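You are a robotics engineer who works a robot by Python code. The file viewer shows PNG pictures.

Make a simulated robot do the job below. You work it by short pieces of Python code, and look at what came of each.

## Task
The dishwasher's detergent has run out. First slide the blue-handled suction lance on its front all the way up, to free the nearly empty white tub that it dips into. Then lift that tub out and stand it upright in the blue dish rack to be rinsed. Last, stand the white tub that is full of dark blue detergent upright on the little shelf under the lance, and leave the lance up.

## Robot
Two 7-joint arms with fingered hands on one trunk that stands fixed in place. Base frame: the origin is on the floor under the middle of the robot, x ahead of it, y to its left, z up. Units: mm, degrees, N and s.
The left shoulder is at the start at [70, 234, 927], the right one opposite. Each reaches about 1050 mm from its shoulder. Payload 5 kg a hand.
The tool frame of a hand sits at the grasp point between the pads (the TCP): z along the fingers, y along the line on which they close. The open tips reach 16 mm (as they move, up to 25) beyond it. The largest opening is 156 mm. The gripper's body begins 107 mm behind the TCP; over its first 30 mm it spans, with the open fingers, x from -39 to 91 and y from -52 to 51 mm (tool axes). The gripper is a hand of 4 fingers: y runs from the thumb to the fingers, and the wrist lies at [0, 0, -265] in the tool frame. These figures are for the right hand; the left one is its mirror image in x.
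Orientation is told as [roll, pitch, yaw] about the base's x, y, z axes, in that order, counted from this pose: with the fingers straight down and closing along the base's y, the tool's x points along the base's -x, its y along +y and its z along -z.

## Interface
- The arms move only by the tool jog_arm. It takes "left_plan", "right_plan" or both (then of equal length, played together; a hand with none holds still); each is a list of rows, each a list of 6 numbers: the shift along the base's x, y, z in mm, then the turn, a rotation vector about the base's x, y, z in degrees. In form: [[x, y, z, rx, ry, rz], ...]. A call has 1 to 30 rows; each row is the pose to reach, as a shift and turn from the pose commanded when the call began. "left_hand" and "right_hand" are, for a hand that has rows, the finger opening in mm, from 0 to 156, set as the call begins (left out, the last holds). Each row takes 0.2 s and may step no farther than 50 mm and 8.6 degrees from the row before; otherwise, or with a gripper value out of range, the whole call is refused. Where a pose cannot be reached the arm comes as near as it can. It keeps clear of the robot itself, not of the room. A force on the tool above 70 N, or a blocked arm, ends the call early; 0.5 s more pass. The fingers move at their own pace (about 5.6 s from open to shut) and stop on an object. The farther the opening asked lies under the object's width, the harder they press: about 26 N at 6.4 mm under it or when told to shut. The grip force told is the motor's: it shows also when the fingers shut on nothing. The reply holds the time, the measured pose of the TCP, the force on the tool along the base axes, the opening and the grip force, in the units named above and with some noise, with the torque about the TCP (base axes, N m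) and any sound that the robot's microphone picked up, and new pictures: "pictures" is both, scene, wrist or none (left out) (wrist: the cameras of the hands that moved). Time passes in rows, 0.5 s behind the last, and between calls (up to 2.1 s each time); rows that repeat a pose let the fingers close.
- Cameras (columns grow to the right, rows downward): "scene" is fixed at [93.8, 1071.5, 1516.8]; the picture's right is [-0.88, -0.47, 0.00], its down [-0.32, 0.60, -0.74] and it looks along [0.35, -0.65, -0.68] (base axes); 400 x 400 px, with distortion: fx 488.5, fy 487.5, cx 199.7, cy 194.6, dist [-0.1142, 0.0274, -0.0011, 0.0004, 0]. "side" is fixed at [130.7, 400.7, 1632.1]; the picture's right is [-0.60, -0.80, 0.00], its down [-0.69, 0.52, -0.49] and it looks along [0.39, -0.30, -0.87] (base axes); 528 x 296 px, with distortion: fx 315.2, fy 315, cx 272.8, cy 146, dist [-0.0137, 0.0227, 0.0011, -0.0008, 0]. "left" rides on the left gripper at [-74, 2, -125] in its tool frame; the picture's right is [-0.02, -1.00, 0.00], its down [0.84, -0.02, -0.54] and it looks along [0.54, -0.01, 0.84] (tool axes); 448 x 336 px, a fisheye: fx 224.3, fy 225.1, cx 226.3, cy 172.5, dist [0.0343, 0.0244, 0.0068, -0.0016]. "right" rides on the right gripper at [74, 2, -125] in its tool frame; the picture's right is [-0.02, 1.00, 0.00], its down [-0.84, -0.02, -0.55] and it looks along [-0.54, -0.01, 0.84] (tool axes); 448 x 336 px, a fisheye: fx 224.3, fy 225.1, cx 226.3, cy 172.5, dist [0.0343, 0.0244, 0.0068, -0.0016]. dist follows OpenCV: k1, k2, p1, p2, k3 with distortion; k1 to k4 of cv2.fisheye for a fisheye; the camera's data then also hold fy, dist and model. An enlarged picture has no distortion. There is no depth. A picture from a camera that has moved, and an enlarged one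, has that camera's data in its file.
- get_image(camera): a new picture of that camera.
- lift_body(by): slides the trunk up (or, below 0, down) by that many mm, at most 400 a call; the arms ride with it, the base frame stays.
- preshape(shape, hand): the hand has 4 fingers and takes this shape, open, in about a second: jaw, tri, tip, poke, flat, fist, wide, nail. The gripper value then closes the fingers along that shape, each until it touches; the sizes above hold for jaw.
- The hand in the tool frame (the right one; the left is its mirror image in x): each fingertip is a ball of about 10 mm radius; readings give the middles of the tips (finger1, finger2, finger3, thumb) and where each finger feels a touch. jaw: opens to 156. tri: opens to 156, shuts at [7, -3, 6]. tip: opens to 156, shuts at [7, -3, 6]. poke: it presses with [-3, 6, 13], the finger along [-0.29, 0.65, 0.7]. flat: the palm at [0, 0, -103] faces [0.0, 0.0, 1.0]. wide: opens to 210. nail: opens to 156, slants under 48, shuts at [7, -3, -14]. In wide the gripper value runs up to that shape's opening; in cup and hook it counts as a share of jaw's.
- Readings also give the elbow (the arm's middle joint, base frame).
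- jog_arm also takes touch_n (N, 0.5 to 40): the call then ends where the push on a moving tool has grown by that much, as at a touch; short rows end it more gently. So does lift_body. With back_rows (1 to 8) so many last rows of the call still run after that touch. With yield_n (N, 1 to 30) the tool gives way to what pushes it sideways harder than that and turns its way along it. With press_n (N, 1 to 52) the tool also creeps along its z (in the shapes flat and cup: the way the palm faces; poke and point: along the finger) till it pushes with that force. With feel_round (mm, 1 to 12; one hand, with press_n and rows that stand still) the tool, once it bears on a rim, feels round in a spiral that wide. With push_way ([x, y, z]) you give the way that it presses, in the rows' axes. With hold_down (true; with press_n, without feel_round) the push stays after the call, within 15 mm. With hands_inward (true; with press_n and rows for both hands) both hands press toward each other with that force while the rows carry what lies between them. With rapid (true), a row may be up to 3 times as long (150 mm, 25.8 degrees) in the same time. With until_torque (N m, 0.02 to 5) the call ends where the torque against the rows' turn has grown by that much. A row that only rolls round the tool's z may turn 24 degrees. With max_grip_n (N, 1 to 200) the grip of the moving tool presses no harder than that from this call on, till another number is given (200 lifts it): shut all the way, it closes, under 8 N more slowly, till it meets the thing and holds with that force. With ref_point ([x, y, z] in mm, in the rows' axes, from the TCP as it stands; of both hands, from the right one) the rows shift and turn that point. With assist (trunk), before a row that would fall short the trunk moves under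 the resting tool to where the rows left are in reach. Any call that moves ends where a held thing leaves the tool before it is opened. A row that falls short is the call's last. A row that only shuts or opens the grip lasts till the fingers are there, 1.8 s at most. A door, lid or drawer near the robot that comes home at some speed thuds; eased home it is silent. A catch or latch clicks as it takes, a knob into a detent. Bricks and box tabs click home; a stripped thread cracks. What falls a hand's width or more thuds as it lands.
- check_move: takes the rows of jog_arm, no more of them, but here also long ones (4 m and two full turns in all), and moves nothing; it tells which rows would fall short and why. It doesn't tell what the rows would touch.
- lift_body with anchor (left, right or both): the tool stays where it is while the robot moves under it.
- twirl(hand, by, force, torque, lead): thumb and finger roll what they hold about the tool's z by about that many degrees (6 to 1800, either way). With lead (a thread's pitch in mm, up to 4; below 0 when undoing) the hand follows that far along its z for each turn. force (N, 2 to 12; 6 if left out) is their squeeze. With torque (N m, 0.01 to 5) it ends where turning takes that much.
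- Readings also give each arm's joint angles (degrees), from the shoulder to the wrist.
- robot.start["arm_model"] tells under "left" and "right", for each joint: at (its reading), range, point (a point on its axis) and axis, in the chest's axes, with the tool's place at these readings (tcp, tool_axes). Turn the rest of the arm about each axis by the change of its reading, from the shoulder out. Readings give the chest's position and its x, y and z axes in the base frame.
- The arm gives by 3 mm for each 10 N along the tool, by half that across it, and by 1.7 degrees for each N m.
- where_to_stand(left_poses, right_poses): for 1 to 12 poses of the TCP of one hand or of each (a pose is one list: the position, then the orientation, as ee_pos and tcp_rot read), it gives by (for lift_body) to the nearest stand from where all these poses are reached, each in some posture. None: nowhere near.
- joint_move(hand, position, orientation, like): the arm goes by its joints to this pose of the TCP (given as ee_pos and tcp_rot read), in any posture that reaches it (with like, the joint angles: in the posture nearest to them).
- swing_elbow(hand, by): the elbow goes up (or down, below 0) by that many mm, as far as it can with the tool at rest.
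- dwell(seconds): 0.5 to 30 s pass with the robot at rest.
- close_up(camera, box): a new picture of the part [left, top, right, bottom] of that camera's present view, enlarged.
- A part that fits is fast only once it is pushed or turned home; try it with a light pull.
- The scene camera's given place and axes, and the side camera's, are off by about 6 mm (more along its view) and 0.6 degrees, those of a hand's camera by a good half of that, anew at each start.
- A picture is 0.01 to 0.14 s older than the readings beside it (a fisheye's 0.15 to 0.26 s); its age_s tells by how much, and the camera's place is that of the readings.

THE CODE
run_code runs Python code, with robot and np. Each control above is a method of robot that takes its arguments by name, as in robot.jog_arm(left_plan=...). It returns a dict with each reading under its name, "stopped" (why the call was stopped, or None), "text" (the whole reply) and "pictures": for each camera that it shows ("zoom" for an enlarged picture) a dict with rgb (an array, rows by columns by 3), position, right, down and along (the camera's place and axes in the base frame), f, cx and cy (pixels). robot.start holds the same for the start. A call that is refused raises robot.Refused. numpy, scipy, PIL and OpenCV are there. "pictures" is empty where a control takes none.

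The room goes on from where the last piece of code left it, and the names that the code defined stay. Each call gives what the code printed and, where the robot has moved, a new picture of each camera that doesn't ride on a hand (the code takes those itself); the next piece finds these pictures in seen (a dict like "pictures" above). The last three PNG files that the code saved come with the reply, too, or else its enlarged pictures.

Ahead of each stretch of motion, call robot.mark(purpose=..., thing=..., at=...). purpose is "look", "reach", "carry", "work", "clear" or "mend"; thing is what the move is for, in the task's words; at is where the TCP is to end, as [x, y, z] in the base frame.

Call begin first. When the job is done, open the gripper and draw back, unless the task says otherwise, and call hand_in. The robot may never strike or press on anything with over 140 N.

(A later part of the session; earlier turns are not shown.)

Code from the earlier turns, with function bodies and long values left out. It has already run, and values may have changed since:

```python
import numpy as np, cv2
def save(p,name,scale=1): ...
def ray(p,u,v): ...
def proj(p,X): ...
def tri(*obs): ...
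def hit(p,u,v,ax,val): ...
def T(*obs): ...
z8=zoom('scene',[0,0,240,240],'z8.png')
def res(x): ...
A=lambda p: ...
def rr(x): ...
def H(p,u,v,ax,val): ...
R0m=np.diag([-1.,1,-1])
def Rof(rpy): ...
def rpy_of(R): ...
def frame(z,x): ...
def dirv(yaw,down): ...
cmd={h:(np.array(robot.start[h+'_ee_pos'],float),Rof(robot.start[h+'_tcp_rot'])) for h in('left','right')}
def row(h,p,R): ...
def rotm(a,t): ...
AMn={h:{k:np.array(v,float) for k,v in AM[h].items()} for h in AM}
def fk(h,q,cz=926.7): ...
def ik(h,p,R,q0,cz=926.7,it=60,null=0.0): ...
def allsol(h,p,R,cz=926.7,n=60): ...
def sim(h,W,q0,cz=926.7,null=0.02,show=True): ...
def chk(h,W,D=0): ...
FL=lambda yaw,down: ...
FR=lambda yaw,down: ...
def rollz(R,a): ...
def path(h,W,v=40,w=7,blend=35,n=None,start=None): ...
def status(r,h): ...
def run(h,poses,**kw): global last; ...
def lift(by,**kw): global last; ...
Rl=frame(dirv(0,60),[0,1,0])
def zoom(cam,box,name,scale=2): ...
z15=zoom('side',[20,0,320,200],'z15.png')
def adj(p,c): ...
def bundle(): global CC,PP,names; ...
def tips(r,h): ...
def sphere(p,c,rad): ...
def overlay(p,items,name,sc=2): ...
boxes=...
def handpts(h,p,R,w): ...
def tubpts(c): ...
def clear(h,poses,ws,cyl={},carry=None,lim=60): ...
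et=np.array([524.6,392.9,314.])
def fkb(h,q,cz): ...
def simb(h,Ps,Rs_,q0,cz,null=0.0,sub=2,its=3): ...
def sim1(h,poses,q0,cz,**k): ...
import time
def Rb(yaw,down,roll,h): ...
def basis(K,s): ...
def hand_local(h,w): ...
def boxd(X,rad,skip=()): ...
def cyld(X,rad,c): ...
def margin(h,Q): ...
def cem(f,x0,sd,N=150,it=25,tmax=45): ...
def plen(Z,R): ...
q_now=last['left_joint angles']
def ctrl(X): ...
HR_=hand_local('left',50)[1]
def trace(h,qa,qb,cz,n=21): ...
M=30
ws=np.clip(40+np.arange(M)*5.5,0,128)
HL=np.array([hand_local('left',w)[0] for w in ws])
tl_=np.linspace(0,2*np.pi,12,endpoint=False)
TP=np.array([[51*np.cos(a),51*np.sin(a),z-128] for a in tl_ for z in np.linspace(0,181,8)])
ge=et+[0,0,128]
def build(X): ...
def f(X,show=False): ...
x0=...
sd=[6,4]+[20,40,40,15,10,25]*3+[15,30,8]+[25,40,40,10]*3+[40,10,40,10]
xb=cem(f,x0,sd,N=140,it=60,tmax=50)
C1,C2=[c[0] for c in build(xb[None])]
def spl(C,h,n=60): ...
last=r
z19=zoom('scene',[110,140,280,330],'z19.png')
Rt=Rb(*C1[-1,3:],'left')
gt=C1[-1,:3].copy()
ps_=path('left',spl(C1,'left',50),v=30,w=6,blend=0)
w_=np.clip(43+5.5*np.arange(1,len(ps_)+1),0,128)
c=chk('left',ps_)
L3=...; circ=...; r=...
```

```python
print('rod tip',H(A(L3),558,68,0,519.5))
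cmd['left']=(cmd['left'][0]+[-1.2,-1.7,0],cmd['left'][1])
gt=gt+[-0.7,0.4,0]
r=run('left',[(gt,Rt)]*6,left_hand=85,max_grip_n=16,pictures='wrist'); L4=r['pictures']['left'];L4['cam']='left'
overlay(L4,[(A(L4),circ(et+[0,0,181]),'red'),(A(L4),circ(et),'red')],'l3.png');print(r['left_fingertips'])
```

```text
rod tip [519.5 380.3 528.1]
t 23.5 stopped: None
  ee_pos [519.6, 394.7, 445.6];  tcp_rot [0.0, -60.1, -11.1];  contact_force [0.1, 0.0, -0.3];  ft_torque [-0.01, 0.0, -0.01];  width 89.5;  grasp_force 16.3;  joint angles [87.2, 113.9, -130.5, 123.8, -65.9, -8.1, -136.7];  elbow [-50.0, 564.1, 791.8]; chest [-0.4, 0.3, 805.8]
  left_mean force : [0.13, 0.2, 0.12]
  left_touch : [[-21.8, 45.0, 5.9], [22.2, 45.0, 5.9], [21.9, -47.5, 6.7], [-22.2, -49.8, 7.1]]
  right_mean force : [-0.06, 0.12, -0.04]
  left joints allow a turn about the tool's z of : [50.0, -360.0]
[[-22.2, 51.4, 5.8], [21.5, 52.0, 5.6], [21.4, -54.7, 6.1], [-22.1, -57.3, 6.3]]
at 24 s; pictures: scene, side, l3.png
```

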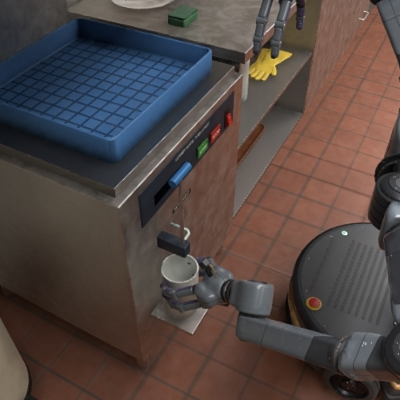

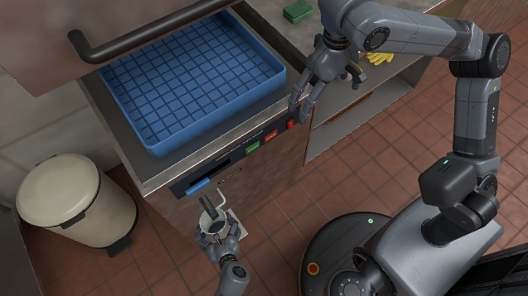

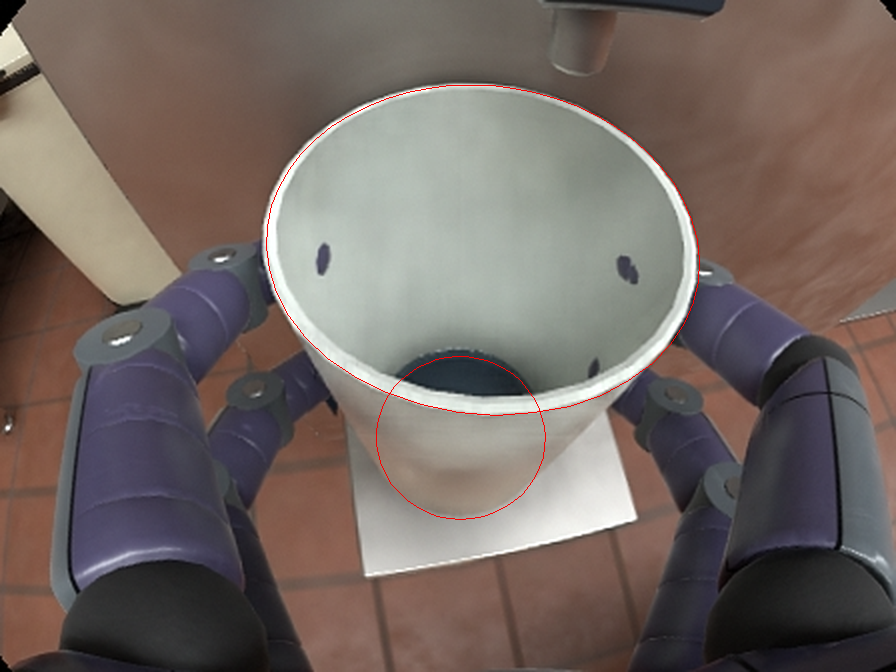

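```python
C2=np.array([list(gt+[0,0,12])+[-11,30,0],[455,375,458,-10,30,0],[425,330,470,-22,30,0],[428,262,560,-58,30,0],[455,268,784,-59,30,0],[485,262,950,-55,30,0],[540,260,1062,-50,30,0],[660,250,1055,-42,30,0],[745,243,1045,-38,30,0]])
up=[(gt+[0,0,z],Rt) for z in(4,9,12)]
ps_=path('left',spl(C2,'left',70),v=40,w=6,blend=0,start=up[-1])
print(len(ps_),clear('left',ps_,90,carry=131.5)); c=chk('left',ps_[:28]+[([748,241,965],FL(-38,30))]);print(c)
Q,E,PJ=sim1('left',ps_,last['left_joint angles'],806);print(margin('left',Q).min(0),E.max(),np.abs(np.diff(Q,axis=0)).max(0))
if 'every' in c and len(ps_)<=30:
    robot.mark(purpose='carry',thing='nearly empty white tub, to the blue dish rack',at=[748.,241.,966.])
    r=run('left',up)
    if not r['stopped'] and r['left_contact_force'][2]<-0.5:
        r=run('left',ps_,pictures='wrist'); L5=r['pictures']['left'];L5['cam']='left';save(L5,'l5.png',2)
        z21=zoom('scene',[0,0,240,240],'z21.png')
```

```text
28 {'dw': (38, 0), 'bracket': (25, 7), 'rod': (23, 14), 'hose': (24, 8), 'tub-dw': (24, 0), 'tub-shelf': (12, 0), 'tub-bracket': (33, 3), 'tub-rod': (14, 2), 'tub-hose': (36, 12), 'handle': (-1, 15), 'tub-handle': (35, 18), 'tub-deck': (58, 19), 'tub-rackF': (20, 25), 'hood': (-9, 27), 'bar': (46, 24)}
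every row is in reach
[42.2  3.3  6.6  9.3 87.6 39.7 10.3] 0.10003824436049596 [ 9.8 12.2  6.   6.1  8.8 14.6 10.8]
t 24.5 stopped: None
  ee_pos [519.9, 395.3, 458.6];  tcp_rot [0.1, -60.1, -11.2];  contact_force [0.1, -0.2, -1.6];  ft_torque [0.01, 0.03, -0.01];  width 89.5;  grasp_force 16.1;  joint angles [83.1, 114.3, -125.9, 125.4, -62.5, -8.0, -138.9];  elbow [-52.9, 562.3, 800.3]; chest [-0.3, 0.3, 805.8]
  left_touch : [[-21.9, 45.1, 5.8], [21.9, 44.8, 6.0], [21.7, -48.1, 5.6], [-21.9, -49.9, 7.0]]
  left joints allow a turn about the tool's z of : [50.0, -360.0]
t 31.4 stopped: None
  ee_pos [744.2, 244.9, 1044.7];  tcp_rot [0.3, -60.0, -38.5];  contact_force [-0.5, -0.3, -1.8];  ft_torque [0.02, -0.03, 0.03];  width 89.7;  grasp_force 16.4;  joint angles [122.2, 58.0, -87.4, 72.2, -62.0, 66.5, -109.2];  elbow [252.0, 512.6, 923.1]; chest [-0.3, 0.2, 806.0]
  left_touch : [[-22.2, 45.1, 5.7], [22.2, 44.7, 6.3], [22.0, -48.4, 5.7], [-21.0, -50.8, 7.2]]
  left joints allow a turn about the tool's z of : [60.0, -290.0]
at 31 s; pictures: scene, side, l5.png, z21.png
```

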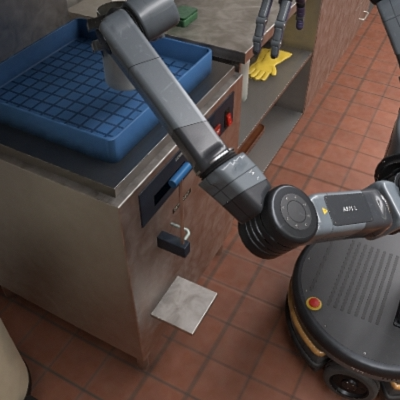

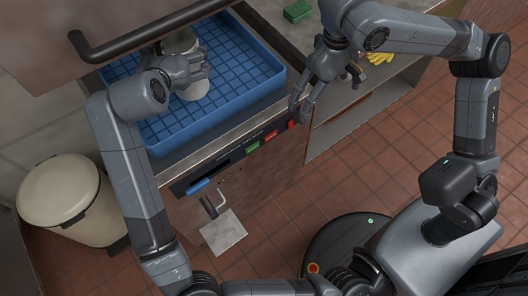

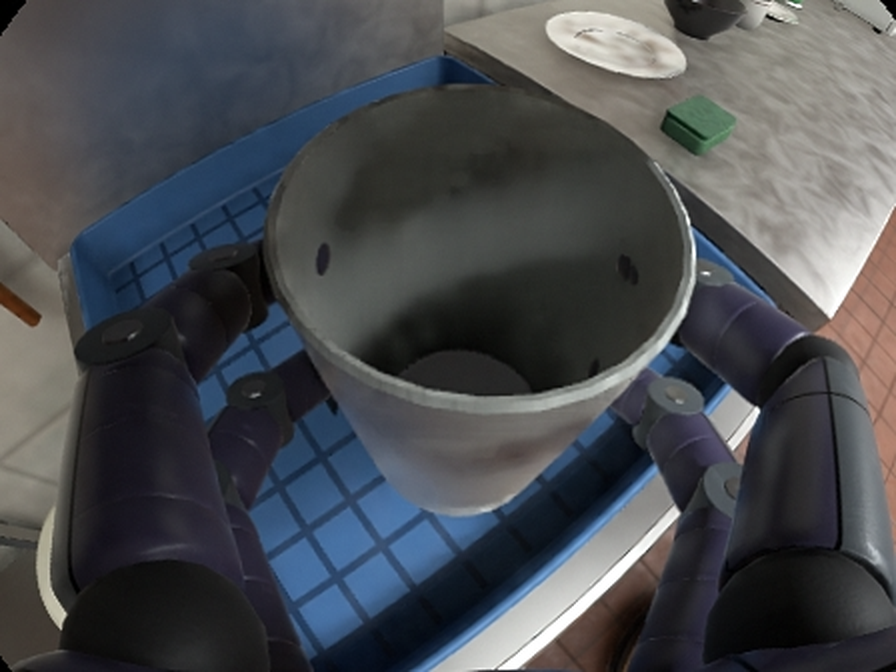

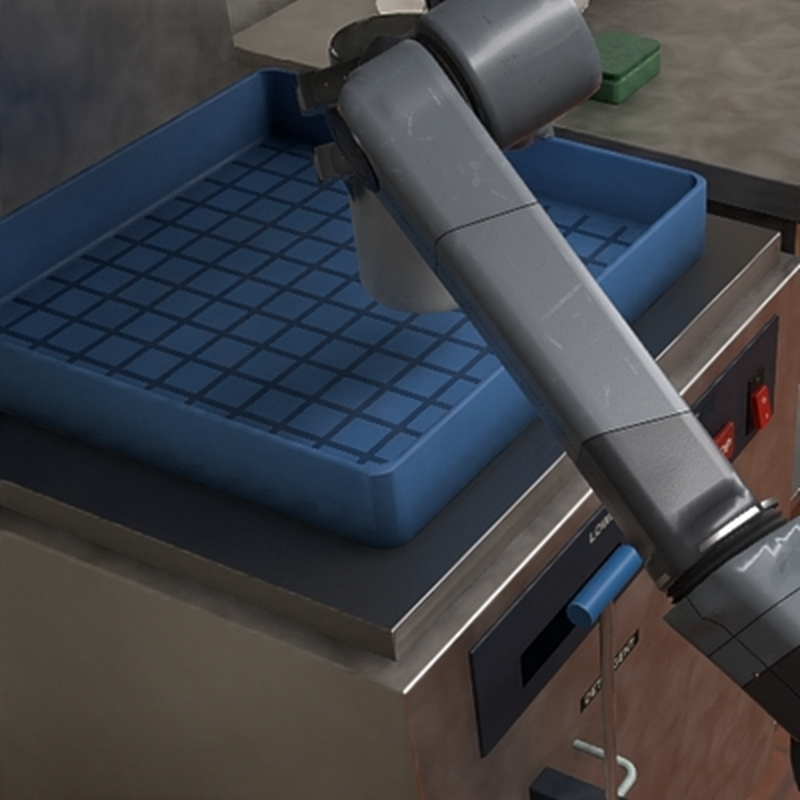

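```python
for i in (13,14,15,16,17):
    X,rad=handpts('left',*ps_[i],90);a,b=boxes['handle'];d=np.linalg.norm(np.maximum(np.maximum(a-X,X-b),0),axis=1)-rad;k=d.argmin();print(i,k,rad[k],d[k].round(0))
z22=zoom('scene',[110,140,280,330],'z22.png')
print('handle end before/after');
for z in (z19,z22):
    im=z['rgb'].astype(int)[30:110,130:210];m=(im[...,2]>im[...,0]+35);v,u=np.nonzero(m);print(u.mean().round(2),v.mean().round(2),m.sum())
print('floor',T((A(z15),458,397),(A(z8),408,429)),T((A(z15),458,397),(A(z8),381,452)),T((A(z15),780,217),(A(z8),608,243)))
```

```text
13 15 15.0 7.0
14 31 15.0 5.0
15 31 15.0 -1.0
16 30 15.0 29.0
17 30 15.0 67.0
handle end before/after
39.13 42.05 925
40.89 39.67 959
floor (array([664.7, 396.9, 911.6]), [6.8, 6.8]) (array([689.2, 396.8, 882.6]), [4.8, 4.8]) (array([734.3,  -3.5, 831.2]), [1.6, 1.6])
at 31 s; pictures: z22.png
```

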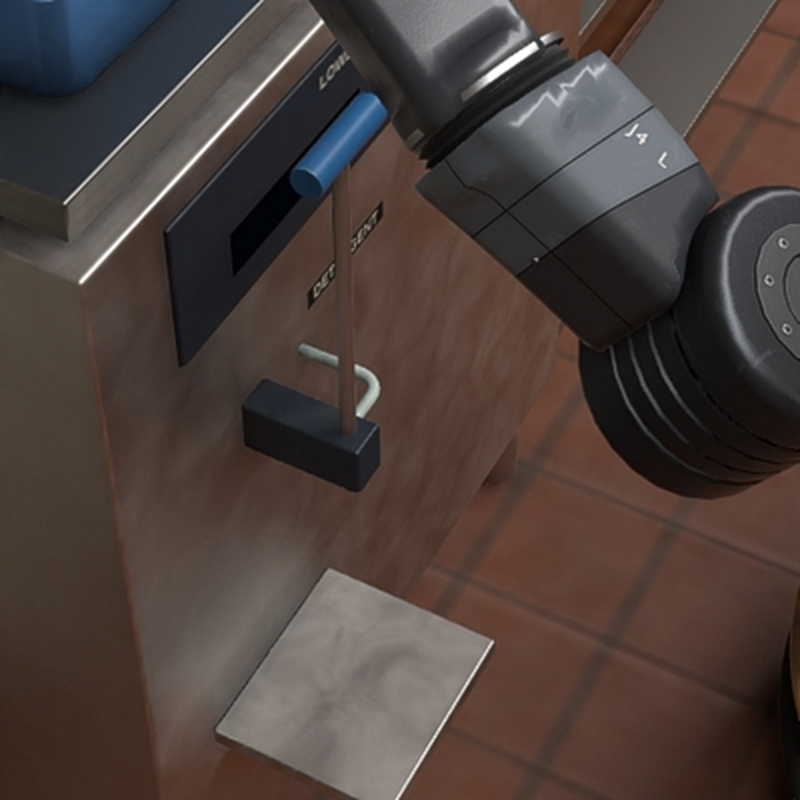

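```python
Rr=cmd['left'][1];pr=np.array([748,241,980.])
r=run('left',path('left',[(pr,Rr)],v=22))
if not r['stopped'] and r['left_contact_force'][2]<0:
    r=run('left',[(pr-[0,0,2.5*(i+1)],Rr) for i in range(11)],touch_n=2.5,pictures='wrist');L6=r['pictures']['left'];L6['cam']='left';save(L6,'l6.png',2)
z23=zoom('side',[130,10,260,130],'z23.png')
```

```text
t 32.7 stopped: None
  ee_pos [751.1, 243.1, 981.8];  tcp_rot [0.4, -60.0, -38.4];  contact_force [0.1, -0.4, -2.5];  ft_torque [0.03, 0.03, 0.0];  width 89.7;  grasp_force 15.5;  joint angles [116.7, 63.0, -87.4, 79.7, -63.2, 60.7, -109.5];  elbow [236.3, 533.2, 894.4]; chest [-0.3, 0.4, 806.0]
  left_touch : [[-21.9, 45.6, 6.6], [22.2, 44.7, 5.7], [22.7, -47.9, 5.6], [-21.8, -50.6, 7.0]]
  left joints allow a turn about the tool's z of : [60.0, -290.0]
t 34.7 stopped: stopped in row 7 (left hand): the force on the tool changed by as much as was asked; the commanded pose now lies on the row's line, as far along as the tool got
  ee_pos [748.8, 243.6, 966.8];  tcp_rot [0.2, -60.0, -38.2];  contact_force [-0.7, -1.1, -1.6];  ft_torque [-0.01, 0.0, 0.03];  width 89.7;  grasp_force 15.9;  joint angles [115.4, 64.1, -87.3, 81.4, -63.4, 59.6, -109.5];  elbow [232.5, 534.4, 883.6]; chest [-0.3, 0.3, 806.0]
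  left_touch : [[-22.3, 45.0, 6.3], [22.8, 44.6, 6.2], [21.9, -48.6, 5.7], [-22.3, -49.9, 7.6]]
  left joints allow a turn about the tool's z of : [60.0, -290.0]
  stopped in row 7 (left hand) : the force on the tool changed by as much as was asked; the commanded pose now lies on the row's line, as far along as the tool got
at 35 s; pictures: scene, side, l6.png, z23.png
```

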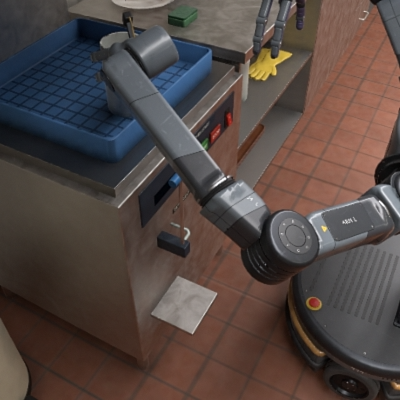

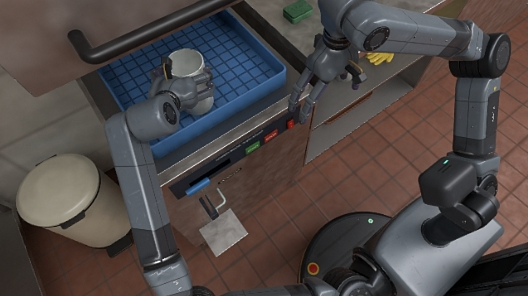

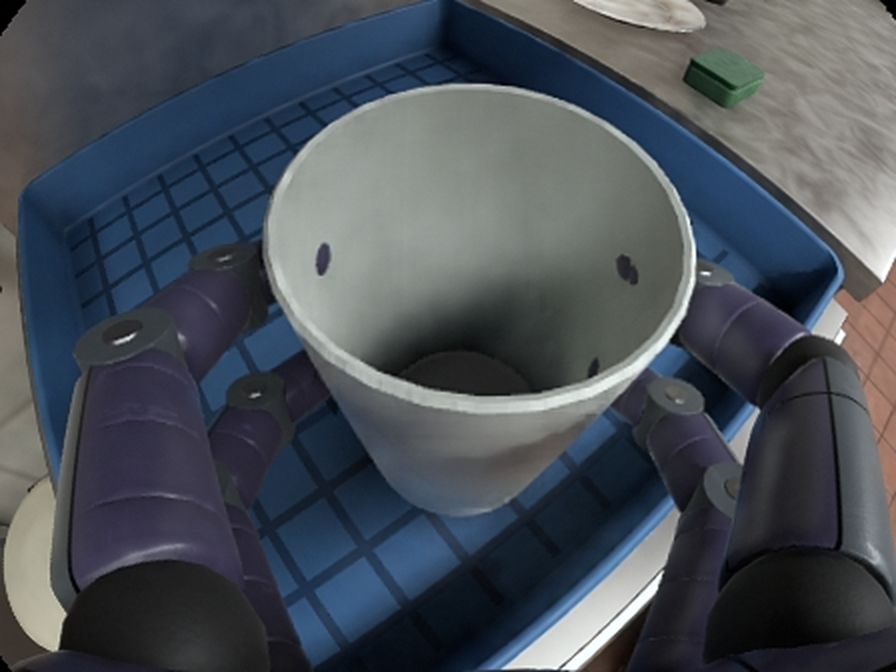

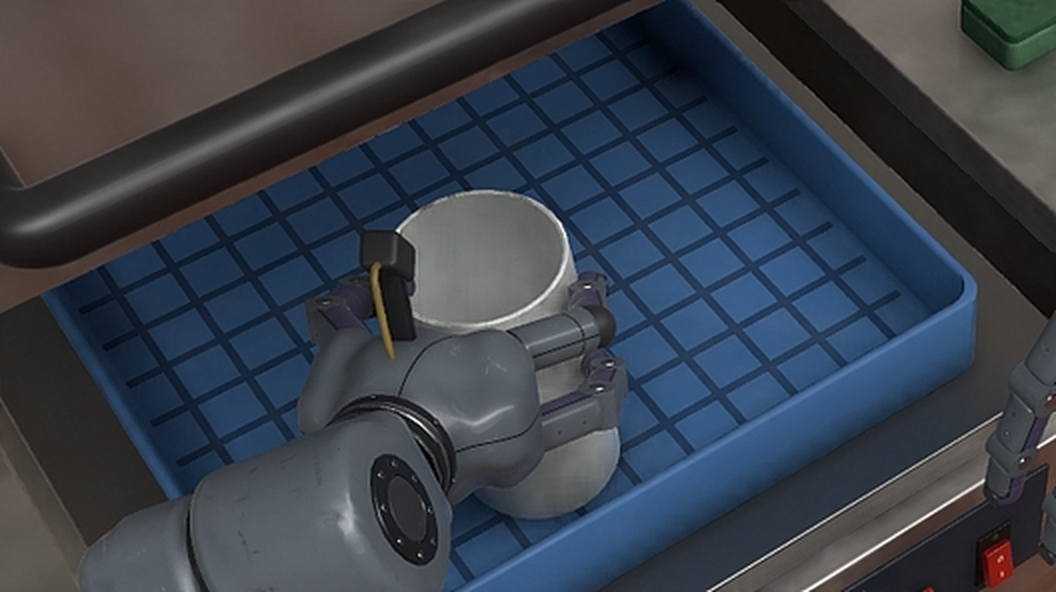

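```python
p0=cmd['left'][0].copy();Rr=cmd['left'][1]
pe=p0-200*dirv(-38,0)+[0,0,45]
ps_=[(p0,Rr)]*4+path('left',[(pe,Rr)],v=35)
rt=np.r_[p0[:2]+5*dirv(-38,0)[:2],835]
cl=clear('left',ps_[4:],np.clip(112+5.5*np.arange(len(ps_)-4),0,125),{'tub':rt});c=chk('left',ps_);print(cl,c)
if 'every' in c and all(v[0]>20 for k,v in cl.items() if k!='tub'):
    robot.mark(purpose='clear',thing='nearly empty white tub',at=[float(v) for v in pe])
    r=run('left',ps_,left_hand=125,pictures='wrist');L7=r['pictures']['left'];L7['cam']='left'
    overlay(L7,[(A(L7),circ(rt+[0,0,181]),'red'),(A(L7),circ(rt),'red')],'l7.png')
z24=zoom('right',[60,60,220,200],'z24.png')
r=robot.get_image(camera='right'); R1=r['pictures']['right'];R1['cam']='right'; save(R1,'r1.png',2)
status(last,'right')
```

```text
{'rackF': (45, 1), 'tub': (7, 0)} every row is in reach
t 39.6 stopped: None
  ee_pos [589.9, 365.5, 1014.3];  tcp_rot [-0.3, -60.0, -37.7];  contact_force [0.3, -0.1, 0.1];  ft_torque [0.01, -0.02, 0.0];  width 123.3;  grasp_force 0.0;  joint angles [119.5, 84.9, -78.0, 91.6, -59.4, 76.1, -112.1];  elbow [120.4, 582.8, 843.9]; chest [-0.4, 0.3, 806.0]
  left joints allow a turn about the tool's z of : [60.0, -280.0]
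t 39.6 stopped: None
  ee_pos [451.5, 8.1, 1004.7];  tcp_rot [0.0, 0.0, 0.2];  contact_force [0.0, 0.8, -0.1];  ft_torque [0.03, 0.0, 0.0];  width 156.0;  grasp_force 0.0;  joint angles [140.0, 22.2, -82.9, 85.1, 138.3, -115.2, -12.6];  elbow [281.3, -335.7, 1066.2]; chest [-0.4, 0.3, 806.0]
  left joints allow a turn about the tool's z of : [60.0, -280.0]
at 40 s; pictures: scene, side, l7.png, z24.png, r1.png
```

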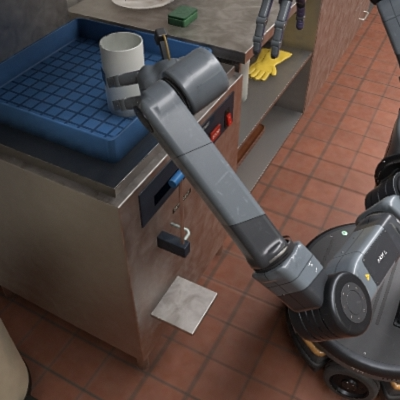

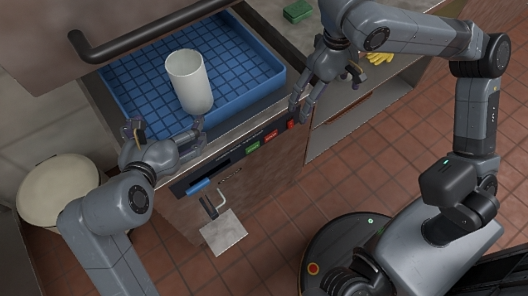

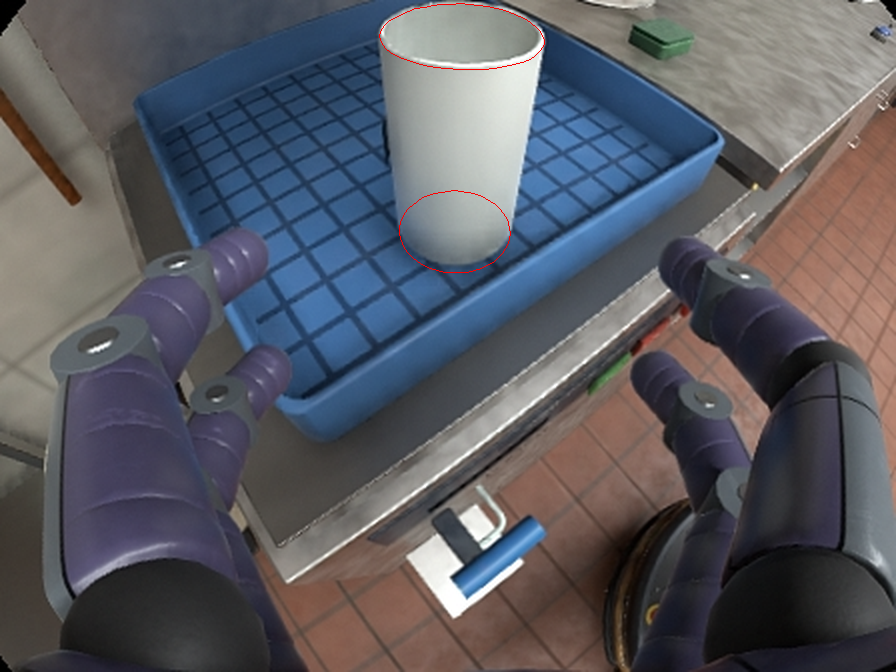

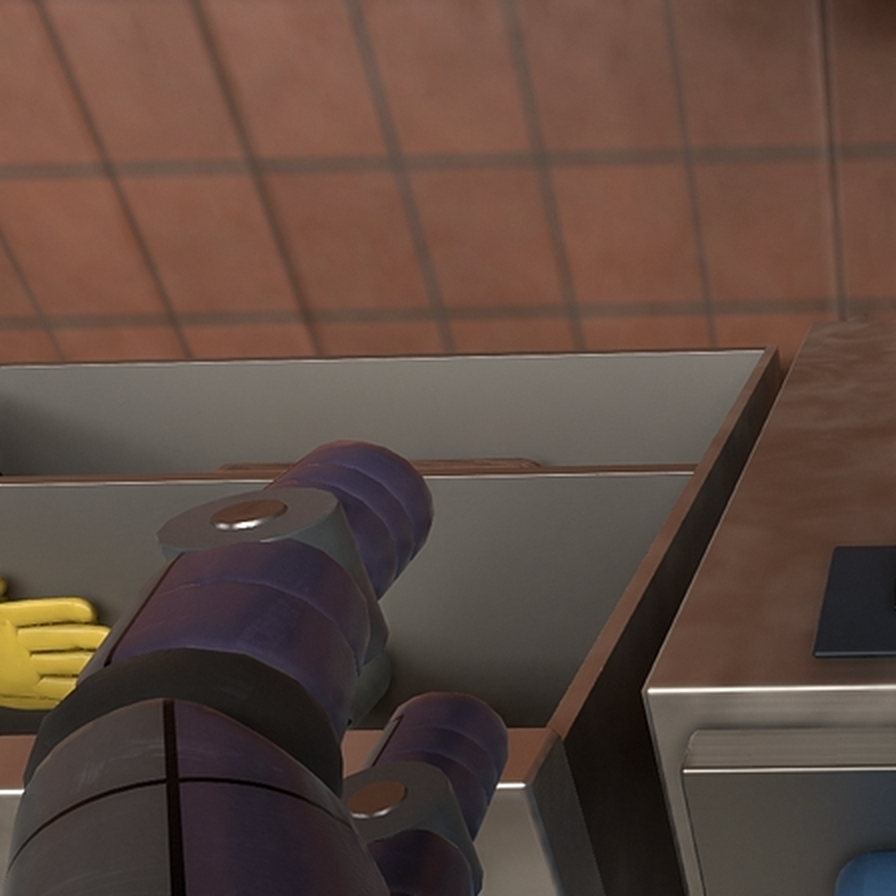

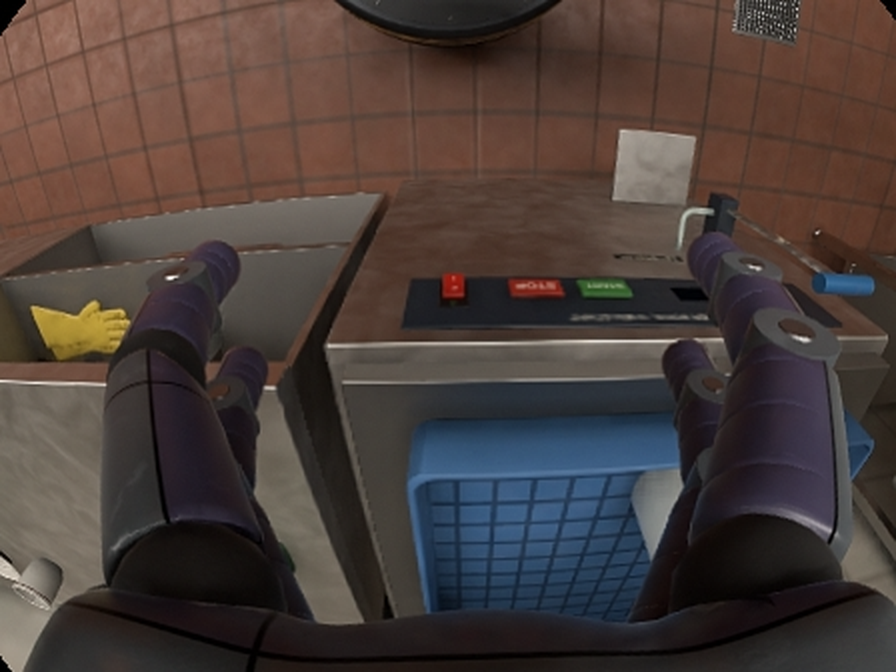

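```python
qr=np.array(last['right_joint angles']);qr[5]=-115;cz=806.
cmd['right']=(np.array([451.6,7.6,1004.7]),R0m.copy())
ft=np.array([785,-505,440.]);GH=118;gf=ft+[0,0,GH];tg=np.array([520,380,314.]);gp=tg+[0,0,GH]
M=32;HRt,HR_=hand_local('right',135);H98=hand_local('right',95)[0]
TP=np.array([[51*np.cos(a),51*np.sin(a),z-GH] for a in tl_ for z in (0,60,120,181)])
def selfd(PJ):
    s,e,w=PJ[...,1,:],PJ[...,3,:],PJ[...,5,:]
    X=np.stack([s+(e-s)*.7,e,e+(w-e)*.33,e+(w-e)*.66,w],-2)
    qd=np.maximum(np.array([-150,-130,cz-330])-X,X-np.array([130,130,cz+450]));d=np.linalg.norm(np.maximum(qd,0),axis=-1)+np.minimum(qd.max(-1),0)
    a=np.linalg.norm(X[...,:2],axis=-1)-320;b=X[...,2]-295
    d=np.minimum(d,np.hypot(np.maximum(a,0),np.maximum(b,0))-30);return np.minimum(d.min(-1),590-X[...,:4,0].max(-1))-70
def buildR(X,ROLL0,ROLL1):
    N=len(X);yaw=np.clip(X[:,0],-20,35);dn=np.clip(X[:,1],0,20);yp=np.clip(X[:,2],0,28);o=np.ones(N);z=Rb(yaw,dn,0*o,'right')[:,:,2];zh=Rb(yp,0*o,0*o,'right')[:,:,2]
    P6=lambda p,a,b,c:np.c_[np.broadcast_to(p,(N,3)),a*o,b*o,c*o];r=ROLL1
    C1=np.stack([P6(cmd['right'][0],X[:,3],90,ROLL0+X[:,3]),X[:,4:10],X[:,10:16],X[:,16:22],P6(gf-120*z,yaw,dn,r),P6(gf,yaw,dn,r)],1)
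    C2=np.stack([P6(gf+[0,0,18],yaw,dn,r),P6(np.c_[X[:,22:24],o*(gf[2]+22)],X[:,24],dn,r),P6(X[:,25:28],X[:,28],dn,r),P6(X[:,29:32],X[:,32],dn,r),P6(np.c_[X[:,33:35],o*(gp[2]+14)],X[:,35],dn,r),P6(np.c_[X[:,36:38],o*(gp[2]+14)],yp,dn,r),P6(gp+[0,0,14],yp,dn,r)],1)
    C3=np.stack([P6(gp-s*zh,yp,dn,r) for s in(0,35,70,105,140)],1)
    return C1,C2,C3
def fR(X,ROLL0,ROLL1,show=False):
    C1,C2,C3=buildR(X,ROLL0,ROLL1);Zf=np.concatenate([np.einsum('mk,nkj->nmj',basis(C.shape[1],np.linspace(0,1,M)),C) for C in(C1,C2)]+[C3],1);R=Rb(Zf[...,3],Zf[...,4],Zf[...,5],'right')
    Q,E,PJ=simb('right',Zf[...,:3],R,qr,cz,sub=1,its=3)
    sel=[0,6,9,15,18,24,27,33,36,38,40,41,42]
    d=boxd(Zf[:,:M,None,:3]+np.einsum('nmij,kj->nmki',R[:,:M],HRt[sel]),HR_[sel],skip=set(boxes)-{'counter','sideL','mid','dw'})
    sk=set(boxes)-{'sideL','mid','dw','shelf','rod'}
    d2=np.minimum(boxd(Zf[:,M:2*M,None,:3]+TP,0,skip=sk),boxd(Zf[:,M:2*M,None,:3]+np.einsum('nmij,kj->nmki',R[:,M:2*M],H98[sel]),HR_[sel],skip=sk))
    need=np.interp(np.arange(M),[0,M-8,M-4],[45,45,25]);need2=np.interp(np.arange(M),[0,5,9,M-9,M-5],[15,15,35,35,11])
    L,An=plen(Zf,R);mg=margin('right',Q).min(2);mn=np.minimum(np.arange(mg.shape[1])*3,13);jl=np.abs(np.diff(Q,axis=1));sd_=selfd(PJ)
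    if show: print(L,An,mg[0,5:].min(),E.max(),sd_.min(),d[0].round(0),d2[0].round(0));print(np.c_[Zf[0],Q[0],PJ[0,:,3]][::4].round(0))
    return L+2*An+10*np.maximum(need-d,0).sum(1)+10*np.maximum(need2-d2,0).sum(1)+5*np.maximum(10-sd_,0).sum(1)+8*np.maximum(mn-mg,0).sum(1)+2*np.maximum(E-2,0).sum(1)+.5*jl.sum((1,2))+10*np.maximum(jl.max((1,2))-14,0)
print(np.abs(Rb(90,90,-180+90,'right')-R0m).max())
sd=[8,5,4,25]+[30,60,50,20,12,25]*3+[25,40,10]+[25,50,30,10]*2+[25,40,10,20,25]
def x0R(r0,r1,y0):
    rs=np.linspace(r0+y0,r1,5)[1:4]
    return [20,10,25,y0, 470,-200,900,y0*.9+10,70,rs[0], 490,-400,700,y0*.5+20,45,rs[1], 520,-560,600,35,20,rs[2]*.3+r1*.7, 560,-520,25, 470,-350,560,45, 480,-100,470,50, 470,180,40, 470,320]
t0=time.time();xa=cem(lambda X:fR(X,-180,0),x0R(-180,0,90),sd,N=140,it=80,tmax=50);print(xa);fR(xa[None],-180,0,True)
```

```text
1.2246467991473532e-16
cem 79 4109.876109309928
[  20.9   31.3   20.8  101.7  483.1 -129.9  853.9   97.8   50.2  -78.   477.  -274.5  730.3   91.2   38.4  -67.   525.1 -298.6  645.8   63.6   17.3  -55.3  605.2 -443.3   37.8  521.5 -370.6  609.9
   57.6  524.8 -194.3  470.    47.8  428.   230.1   11.2  447.1  280.3]
[2094.3] [243.2] 0.0 7.918368951005938 -10.290189185066254 [199. 146. 115. 105.  96.  94.  79.  67.  59.  55.  53.  50.  47.  46.  47.  50.  55.  61.  66.  66.  68.  73.  81.  92.  93.  83.  76.  76.  83.  92.  91.  80.] [13. 15. 18. 20. 22. 23. 24. 28. 31. 35. 39. 43. 47. 53. 54. 44. 35. 34. 43. 55. 64. 72. 79. 85. 59. 35. 17. 15. 14. 14. 14. 14.]
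[[ 452.    8. 1005.  102.   90.  -78.  140.   22.  -83.   85.  138. -115.  -12.  284. -336. 1068.]
 [ 475. -125.  865.   97.   57.  -76.  124.   66.  -84.  115.  141.  -90.  -21.  211. -541.  907.]
 [ 483. -210.  781.   92.   43.  -71.  116.   87.  -89.  121.  143.  -82.  -31.  118. -582.  830.]
 [ 490. -260.  727.   85.   35.  -66.  112.   97.  -94.  122.  144.  -76.  -34.   60. -586.  800.]
 [ 509. -294.  686.   75.   27.  -59.  108.  104.  -98.  122.  145.  -67.  -32.   20. -582.  785.]
 [ 547. -344.  653.   60.   22.  -46.  105.  108. -102.  120.  146.  -54.  -23.   -5. -577.  779.]
 [ 610. -430.  623.   42.   20.  -26.  100.  107. -103.  114.  146.  -39.   -2.   -1. -579.  786.]
 [ 700. -504.  590.   26.   20.   -6.   94.   97. -103.  103.  144.  -22.   23.   61. -586.  798.]
 [ 785. -505.  576.   21.   20.    0.   95.   83. -107.   92.  143.  -15.   34.  143. -579.  803.]
 [ 601. -425.  585.   42.   20.    0.   96.  107. -104.  114.  150.  -36.   16.   -1. -579.  791.]
 [ 541. -355.  578.   51.   20.    0.   95.  112. -105.  122.  151.  -41.   12.  -28. -572.  789.]
 [ 523. -266.  534.   51.   20.    0.   91.  109. -110.  132.  149.  -26.   10.  -14. -576.  793.]
 [ 505. -133.  484.   42.   20.    0.   53.   92.  -85.  143.  156.   13.    3.   86. -586.  797.]
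 [ 471.   44.  458.   28.   20.    0.   43.   53.  -87.  141.  159.   61.  -11.  235. -495.  635.]
 [ 446.  195.  449.   19.   20.    0.   36.   18.  -88.  123.  150.   84.  -16.  274. -313.  529.]
 [ 461.  290.  446.   19.   20.    0.   36.    3.  -86.  108.  150.   83.  -18.  278. -221.  521.]
 [ 520.  380.  432.   21.   20.    0.   38.  -10.  -83.   86.  152.   73.  -17.  283. -139.  541.]
 [ 389.  330.  432.   21.   20.    0.   32.   -4.  -93.  104.  145.   87.  -16.  254. -179.  510.]]
at 40 s; pictures: none, as the robot has not moved
```

```python
xc=cem(lambda X:fR(X,180,0),x0R(180,0,30),sd,N=140,it=80,tmax=27);print(xc);fR(xc[None],180,0,True)
xd=cem(lambda X:fR(X,180,180),x0R(180,180,30),sd,N=140,it=80,tmax=27);print(xd);fR(xd[None],180,180,True)
```

```text
cem 79 3130.1623920647044
[ -13.3  -18.8   31.7   62.6  466.  -162.9  848.7   84.8   75.7  239.6  524.4 -389.9  611.6   12.2   89.4  171.9  641.3 -505.3  598.8  -60.6   46.    70.   598.  -335.4   -0.6  517.3 -228.4  590.7
   28.4  480.6   -6.3  450.    26.2  494.8  148.4   28.3  520.1  293.6]
[2034.1] [232.5] 12.921749398110052 0.8991023573808683 10.663118974327688 [199. 144. 105.  81.  69.  61.  54.  46.  46.  54.  52.  47.  45.  46.  47.  49.  50.  51.  52.  54.  60.  71.  69.  64.  61.  63.  66.  70.  75.  76.  75.  72.] [13. 15. 16. 17. 16. 15. 20. 30. 40. 46. 36. 35. 35. 39. 43. 45. 47. 47. 47. 46. 45. 43. 40. 37. 34. 30. 26. 14. 14. 14. 14. 14.]
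[[ 452.    8. 1005.   63.   90.  243.  140.   22.  -83.   85.  138. -115.  -12.  284. -336. 1068.]
 [ 474. -166.  842.   66.   81.  227.  127.   61.  -84.  121.  127. -103.  -41.  226. -526.  928.]
 [ 507. -295.  719.   39.   80.  194.  118.   81.  -92.  130.  108.  -97.  -63.  145. -576.  845.]
 [ 546. -386.  643.    4.   76.  155.  111.   90.  -98.  130.   90.  -89.  -79.  104. -585.  814.]
 [ 587. -445.  609.  -23.   64.  116.  106.   92. -104.  130.   68.  -80.  -91.   90. -586.  804.]
 [ 623. -476.  593.  -36.   45.   76.   99.   90. -110.  131.   37.  -75. -107.  101. -585.  799.]
 [ 654. -485.  577.  -31.   23.   37.   90.   90. -119.  127.   -2.  -65. -128.   97. -585.  790.]
 [ 707. -490.  562.  -18.    5.    8.   86.   86. -123.  109.  -39.  -52. -131.  122. -582.  784.]
 [ 785. -505.  576.  -13.    0.    0.   87.   77. -122.   93.  -47.  -46. -126.  177. -569.  782.]
 [ 594. -318.  579.    7.    0.    0.   84.   97. -127.  126.  -72.  -45. -127.   49. -585.  788.]
 [ 529. -212.  562.   21.    0.    0.   81.   96. -129.  131.  -87.  -42. -121.   54. -586.  788.]
 [ 500. -108.  515.   27.    0.    0.   75.   75. -134.  128.  -79.  -58. -132.  176. -566.  753.]
 [ 488.   -6.  468.   27.    0.    0.   64.   51. -130.  120.  -68.  -72. -142.  278. -491.  682.]
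 [ 490.   85.  449.   27.    0.    0.   59.   35. -125.  112.  -60.  -76. -148.  318. -415.  632.]
 [ 501.  177.  446.   28.    0.    0.   55.   22. -120.  103.  -54.  -76. -152.  338. -336.  601.]
 [ 515.  286.  446.   28.    0.    0.   52.    6. -116.   88.  -48.  -74. -154.  341. -238.  580.]
 [ 520.  380.  432.   28.    0.    0.   49.  -10. -115.   69.  -45.  -71. -153.  318. -145.  572.]
 [ 396.  314.  432.   28.    0.    0.   44.   -2. -121.   88.  -51.  -85. -159.  303. -195.  544.]]
cem 79 4198.285575705148
[   5.7    2.6   29.6   54.4  465.3 -188.6  895.3   71.2   62.9  238.6  516.3 -287.1  721.5   62.8   54.2  227.3  623.8 -540.8  691.6   27.4   29.9  201.3  555.8 -423.8   15.8  546.1 -402.3  594.5
   39.6  493.7 -149.1  361.    33.4  476.5   55.4   62.5  534.5   31. ]
[2130.5] [178.2] 0.0 9.88352084415527 5.606268201898814 [199. 152. 121.  97.  80.  71.  62.  57.  57.  50.  46.  46.  49.  53.  58.  57.  54.  53.  54.  58.  66.  77.  90. 106. 123. 121. 112.  88.  63.  40.  25.  21.] [13. 15. 16. 16. 16. 16. 21. 26. 30. 36. 41. 46. 52. 57. 62. 51. 44. 41. 41. 41. 41. 40. 38. 35. 31. 27. 23. 19. 14. 11. 11. 14.]
[[ 452.    8. 1005.   54.   90.  234.  140.   22.  -83.   85.  138. -115.  -12.  284. -336. 1068.]
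 [ 472. -164.  889.   65.   67.  235.  130.   68.  -81.  121.  130.  -96.  -35.  193. -546.  914.]
 [ 502. -260.  798.   64.   57.  230.  121.   89.  -86.  128.  124.  -85.  -57.  100. -585.  827.]
 [ 537. -338.  739.   55.   49.  222.  116.  100.  -92.  127.  119.  -75.  -73.   43. -585.  792.]
 [ 574. -420.  704.   43.   40.  213.  114.  107.  -97.  122.  116.  -63.  -87.    6. -579.  773.]
 [ 611. -485.  671.   30.   29.  202.  113.  112. -105.  120.  113.  -45.  -99.  -20. -571.  758.]
 [ 645. -514.  623.   17.   16.  191.  112.  113. -117.  120.  108.  -16. -109.  -28. -568.  751.]
 [ 703. -514.  576.    8.    6.  182.   90.   97. -113.  114.  114.   18. -119.   55. -586.  793.]
 [ 785. -505.  576.    6.    3.  180.   91.   83. -114.  102.  122.   25. -124.  143. -579.  793.]
 [ 578. -421.  579.   22.    3.  180.   82.  113. -118.  131.   70.   26.  -92.  -42. -568.  806.]
 [ 539. -361.  548.   33.    3.  180.   73.  110. -118.  130.   53.   35.  -82.  -24. -574.  819.]
 [ 518. -261.  471.   37.    3.  180.   75.   97. -130.  131.   68.   39. -106.   47. -585.  790.]
 [ 497. -143.  410.   40.    3.  180.   71.   76. -134.  130.   88.   49. -127.  167. -568.  749.]
 [ 488.  -39.  412.   48.    3.  180.   70.   64. -130.  130.   96.   47. -134.  231. -537.  726.]
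 [ 498.   23.  436.   48.    3.  180.   71.   56. -125.  131.  111.   47. -145.  270. -510.  716.]
 [ 521.  114.  445.   34.    3.  180.   64.   36. -113.  125.  135.   66. -164.  335. -415.  660.]
 [ 520.  380.  432.   28.    3.  180.   53.   -9. -104.   85.  144.   73. -172.  338. -147.  594.]
 [ 396.  314.  432.   28.    3.  180.   52.   -4. -113.  104.  141.   90. -172.  338. -181.  582.]]
at 40 s; pictures: none, as the robot has not moved
```

```python
C1,C2,C3=[c[0] for c in buildR(xc[None],180,0)]
print(C1);print(C2)
print(chk('right',spl(C1,'right',15)+spl(C2,'right',12)+[(z[:3],Rb(*z[3:],'right')) for z in C3[[0,-1]]]))
full=spl(C1,'right',60)
for k in (44,47,50,52,54): print(k,full[k][0],rpy_of(full[k][1]),clear('right',full[:k+1],140,{'tub':ft},lim=80))
Q,E,PJ=sim1('right',full+spl(C2,'right',60),qr,cz)
x,R,P,Ax=fkb('right',Q,cz);fe=P[:,5]-Ax[:,5]*68*np.sign(((P[:,5]-P[:,4])*Ax[:,5]).sum(1))[:,None]
print(np.c_[x,P[:,5],fe,P[:,3]][::6].round(0))
```

```text
[[ 451.6    7.6 1004.7   62.6   90.   242.6]
 [ 466.  -162.9  848.7   84.8   75.7  239.6]
 [ 524.4 -389.9  611.6   12.2   89.4  171.9]
 [ 641.3 -505.3  598.8  -60.6   46.    70. ]
 [ 668.2 -477.3  558.   -13.3    0.     0. ]
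 [ 785.  -505.   558.   -13.3    0.     0. ]]
[[ 785.  -505.   576.   -13.3    0.     0. ]
 [ 598.  -335.4  580.    -0.6    0.     0. ]
 [ 517.3 -228.4  590.7   28.4    0.     0. ]
 [ 480.6   -6.3  450.    26.2    0.     0. ]
 [ 494.8  148.4  446.    28.3    0.     0. ]
 [ 520.1  293.6  446.    28.     0.     0. ]
 [ 520.   380.   446.    28.     0.     0. ]]
right hand would fall short: row 17, 18, 19, 20, 21, 22, 23, 24, 25, 26, 27, 28, 29 (row 17: joint 3, 5 at its end (1 is at the shoulder); short by 3.0 mm and 9.0 degrees; another posture of the arm reaches the last pose; with assist the robot looks for a place from which the rows are in reach)
44 [ 647.6 -484.4  580.4] [-53.4  39.7  82.2] {'hood': (65, 0), 'bar': (10, 0), 'counter': (44, 28), 'tub': (35, 44), 'mid': (62, 44)}
47 [ 661.3 -485.5  573.9] [-55.6  54.9  90.6] {'hood': (65, 0), 'bar': (10, 0), 'counter': (44, 28), 'tub': (34, 45), 'mid': (60, 45)}
50 [ 679.5 -486.7  567.8] [-56.7  68.7  98.1] {'hood': (65, 0), 'bar': (10, 0), 'counter': (44, 28), 'tub': (34, 45), 'mid': (60, 45)}
52 [ 695.4 -488.3  564.3] [-57.   76.5 102.3] {'hood': (65, 0), 'bar': (10, 0), 'counter': (44, 28), 'tub': (34, 45), 'mid': (60, 45)}
54 [ 715.  -491.   561.4] [-57.   82.8 105.7] {'hood': (65, 0), 'bar': (10, 0), 'counter': (44, 28), 'tub': (34, 45), 'mid': (60, 45)}
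[[ 454.  -18.  982.  450.  -26. 1246.  384.  -11. 1246.  283. -374. 1050.]
 [ 472. -151.  856.  456. -188. 1117.  393. -164. 1117.  235. -515.  940.]
 [ 496. -258.  753.  466. -292. 1014.  410. -254. 1013.  167. -568.  864.]
 [ 524. -341.  678.  479. -360.  938.  431. -312.  934.  123. -582.  827.]
 [ 555. -402.  632.  483. -399.  887.  442. -346.  874.   98. -585.  810.]
 [ 587. -446.  608.  480. -400.  846.  442. -350.  819.   90. -586.  804.]
 [ 616. -472.  596.  476. -374.  798.  439. -337.  755.   98. -585.  801.]
 [ 640. -483.  585.  459. -355.  729.  424. -340.  673.  101. -585.  794.]
 [ 667. -486.  572.  440. -371.  646.  413. -386.  586.   98. -585.  788.]
 [ 715. -491.  561.  463. -414.  579.  446. -458.  531.  128. -581.  784.]
 [ 750. -473.  577.  490. -423.  577.  480. -476.  535.  151. -576.  784.]
 [ 606. -331.  580.  342. -352.  580.  346. -406.  538.   55. -586.  788.]
 [ 543. -243.  572.  291. -324.  572.  308. -379.  537.   39. -585.  790.]
 [ 513. -165.  543.  273. -276.  543.  296. -327.  504.   99. -584.  778.]
 [ 496.  -83.  503.  260. -203.  503.  281. -246.  454.  205. -552.  736.]
 [ 488.   -5.  468.  253. -125.  468.  271. -162.  414.  274. -492.  680.]
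 [ 489.   65.  452.  254.  -56.  452.  271.  -89.  394.  308. -433.  638.]
 [ 496.  135.  447.  261.   11.  447.  277.  -18.  388.  328. -375.  611.]
 [ 506.  211.  446.  273.   87.  446.  287.   60.  385.  339. -308.  590.]
 [ 516.  298.  446.  283.  174.  446.  296.  148.  384.  337. -228.  576.]]
at 40 s; pictures: scene, side
```

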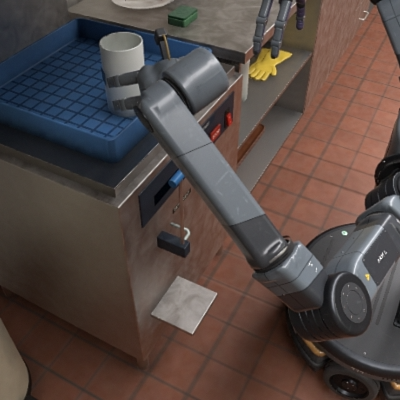

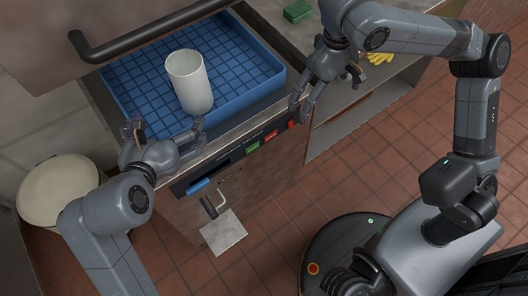

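```python
def simb(h,Ps,Rs_,q0,cz,null=0.0,sub=2,its=3,par=None):
    kk,m0,mode=par or PAR
    N,M=Ps.shape[:2];q=np.tile(np.array(q0,float),(N,1)) if np.ndim(q0)==1 else np.array(q0,float);rg=AMn[h]['range'];mid=rg.mean(1);half=(rg[:,1]-rg[:,0])/2
    Q=np.zeros((N,M,7));E=np.zeros((N,M));PJ=np.zeros((N,M,7,3))
    for k in range(M):
        for it in range(sub-1+its):
            x,Rc,P,Ax=fkb(h,q,cz);D=Rs_[:,k]@Rc.transpose(0,2,1)
            e=np.concatenate([(Ps[:,k]-x)/300,.5*np.stack([D[:,2,1]-D[:,1,2],D[:,0,2]-D[:,2,0],D[:,1,0]-D[:,0,1]],1)],1)
            err=np.linalg.norm(e,axis=1)*300
            if it<sub-1:e/=(sub-it)
            J=np.concatenate([np.cross(Ax,x[:,None]-P)/300,Ax],2).transpose(0,2,1)
            zone=m0 if mode==0 else m0*half/115
            g_=-kk*np.sign(q-mid)*np.radians(np.maximum(zone-(half-np.abs(q-mid)),0))/sub if it<sub else np.zeros_like(q)
            dq=(J.transpose(0,2,1)@np.linalg.solve(J@J.transpose(0,2,1)+2e-4*np.eye(6),(e-(J@g_[...,None])[...,0])[...,None]))[...,0]+g_
            dq*=np.minimum(1,.25/np.maximum(np.abs(dq).max(1),1e-9))[:,None]
            q=np.clip(q+np.degrees(dq),rg[:,0],rg[:,1])
        Q[:,k]=q;E[:,k]=err;PJ[:,k]=P
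    return Q,E,PJ
h0=np.array([516.4,376,627.])
m1=path('left',[(h0-110*Rl[:,2],Rl),(h0-45*Rl[:,2],Rl)],blend=25,start=(np.array([423.6,326.3,966.7]),R0m))
keep=cmd['left'];cmd['left']=(np.array([518.7,380.5,815.7]),Rl);c1=build(xb[None])[0][0];c1[-1,:3]=ge-6*Rt[:,2];m2=path('left',spl(c1,'left',50),v=30,w=6,blend=0);cmd['left']=keep
m2=[(p+[-1.2,-1.7,0],R) for p,R in m2]
c2=np.array([list(gt+[0,0,12])+[-11,30,0],[455,375,458,-10,30,0],[425,330,470,-22,30,0],[428,262,560,-58,30,0],[455,268,784,-59,30,0],[485,262,950,-55,30,0],[540,260,1062,-50,30,0],[660,250,1055,-42,30,0],[745,243,1045,-38,30,0]])
m3=path('left',spl(c2,'left',70),v=40,w=6,blend=0,start=up[-1])
data=[(m1,robot.start['left_joint angles'],[59.2,112.4,-48.2,130.3,-85.3,64.8,-155.0]),(m2,[61.8,93.5,-26.7,115.4,-85.1,93.1,-156.1],[86.3,113.6,-130.1,124.2,-65.1,-8.8,-137.4]),(m3,[83.1,114.3,-125.9,125.4,-62.5,-8.0,-138.9],[122.2,58.0,-87.4,72.2,-62.0,66.5,-109.2])]
for mode in (0,):
  for m0 in (10,15,20,25):
    for kk in (0,.3,1,3,8):
        if kk==0 and m0>10: continue
        print(mode,m0,kk,[(sim1('left',m,q0,806.5,sub=6,its=2,par=(kk,m0,mode))[0][-1]-qe).round(0).astype(int).tolist() for m,q0,qe in data])
```

```text
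0 10 0 [[-64, -58, 84, 1, -29, 41, -8], [4, 1, -4, 0, 4, 1, -6], [1, 0, -1, 0, 1, 0, 0]]
0 10 0.3 [[-65, -57, 85, 1, -28, 40, -8], [4, 1, -4, 0, 4, 1, -6], [0, 0, 0, 0, 0, 0, 0]]
0 10 1 [[-67, -55, 87, 1, -27, 38, -7], [4, 1, -4, 0, 4, 1, -6], [-1, 0, 1, 0, -1, 0, 0]]
0 10 3 [[0, 1, 0, 0, 1, 0, -1], [4, 1, -4, 0, 4, 1, -6], [-1, 0, 1, 0, 0, 0, 0]]
0 10 8 [[-2, 1, 2, 0, 1, -1, -1], [4, 1, -4, 0, 4, 1, -6], [1, 0, -1, 0, 0, 0, 0]]
0 15 0.3 [[-67, -56, 86, 1, -27, 39, -7], [4, 1, -4, 0, 4, 1, -6], [0, 0, -1, 0, 0, 0, 0]]
0 15 1 [[0, 1, 0, 0, 0, 0, -1], [4, 1, -4, 0, 3, 1, -5], [1, 0, -1, 0, 1, 0, 0]]
0 15 3 [[-2, 1, 2, 0, 1, -1, -1], [3, 1, -3, 0, 2, 1, -4], [3, 0, -5, 0, 3, -1, 0]]
0 15 8 [[-3, 2, 2, 0, 1, -2, -1], [2, 1, -2, 0, 1, 1, -2], [6, 0, -9, 0, 4, -2, -1]]
0 20 0.3 [[-69, -54, 87, 1, -26, 37, -6], [3, 1, -3, 0, 3, 1, -4], [1, 0, -1, 0, 0, 0, 0]]
0 20 1 [[-1, 1, 1, 0, 1, -1, -1], [1, 0, -1, 0, 0, 0, -1], [2, 0, -3, 0, 2, -1, 0]]
0 20 3 [[-1, 1, 0, 0, 1, -1, -1], [-2, -1, 2, 0, -2, 0, 3], [6, 0, -9, 0, 4, -2, -1]]
0 20 8 [[3, 0, -2, 0, -1, 1, 0], [-3, -1, 3, 0, -3, 0, 5], [9, 0, -13, 1, 7, -4, -2]]
0 25 0.3 [[-71, -53, 88, 1, -25, 36, -6], [2, 1, -2, 0, 1, 1, -2], [1, 0, -2, 0, 1, -1, 0]]
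0 25 1 [[-1, 1, 1, 0, 1, -1, -1], [-2, -1, 2, 0, -3, 0, 4], [3, 0, -5, 0, 2, -1, 0]]
0 25 3 [[2, 0, -2, 0, 0, 0, 0], [-7, -2, 7, 0, -5, -1, 8], [-128, 89, 98, 8, -102, -115, 154]]
0 25 8 [[8, -2, -7, 0, -2, 3, 0], [-9, -2, 8, 0, -6, -2, 9], [-128, 89, 96, 7, -100, -115, 153]]
at 40 s; pictures: none, as the robot has not moved
```

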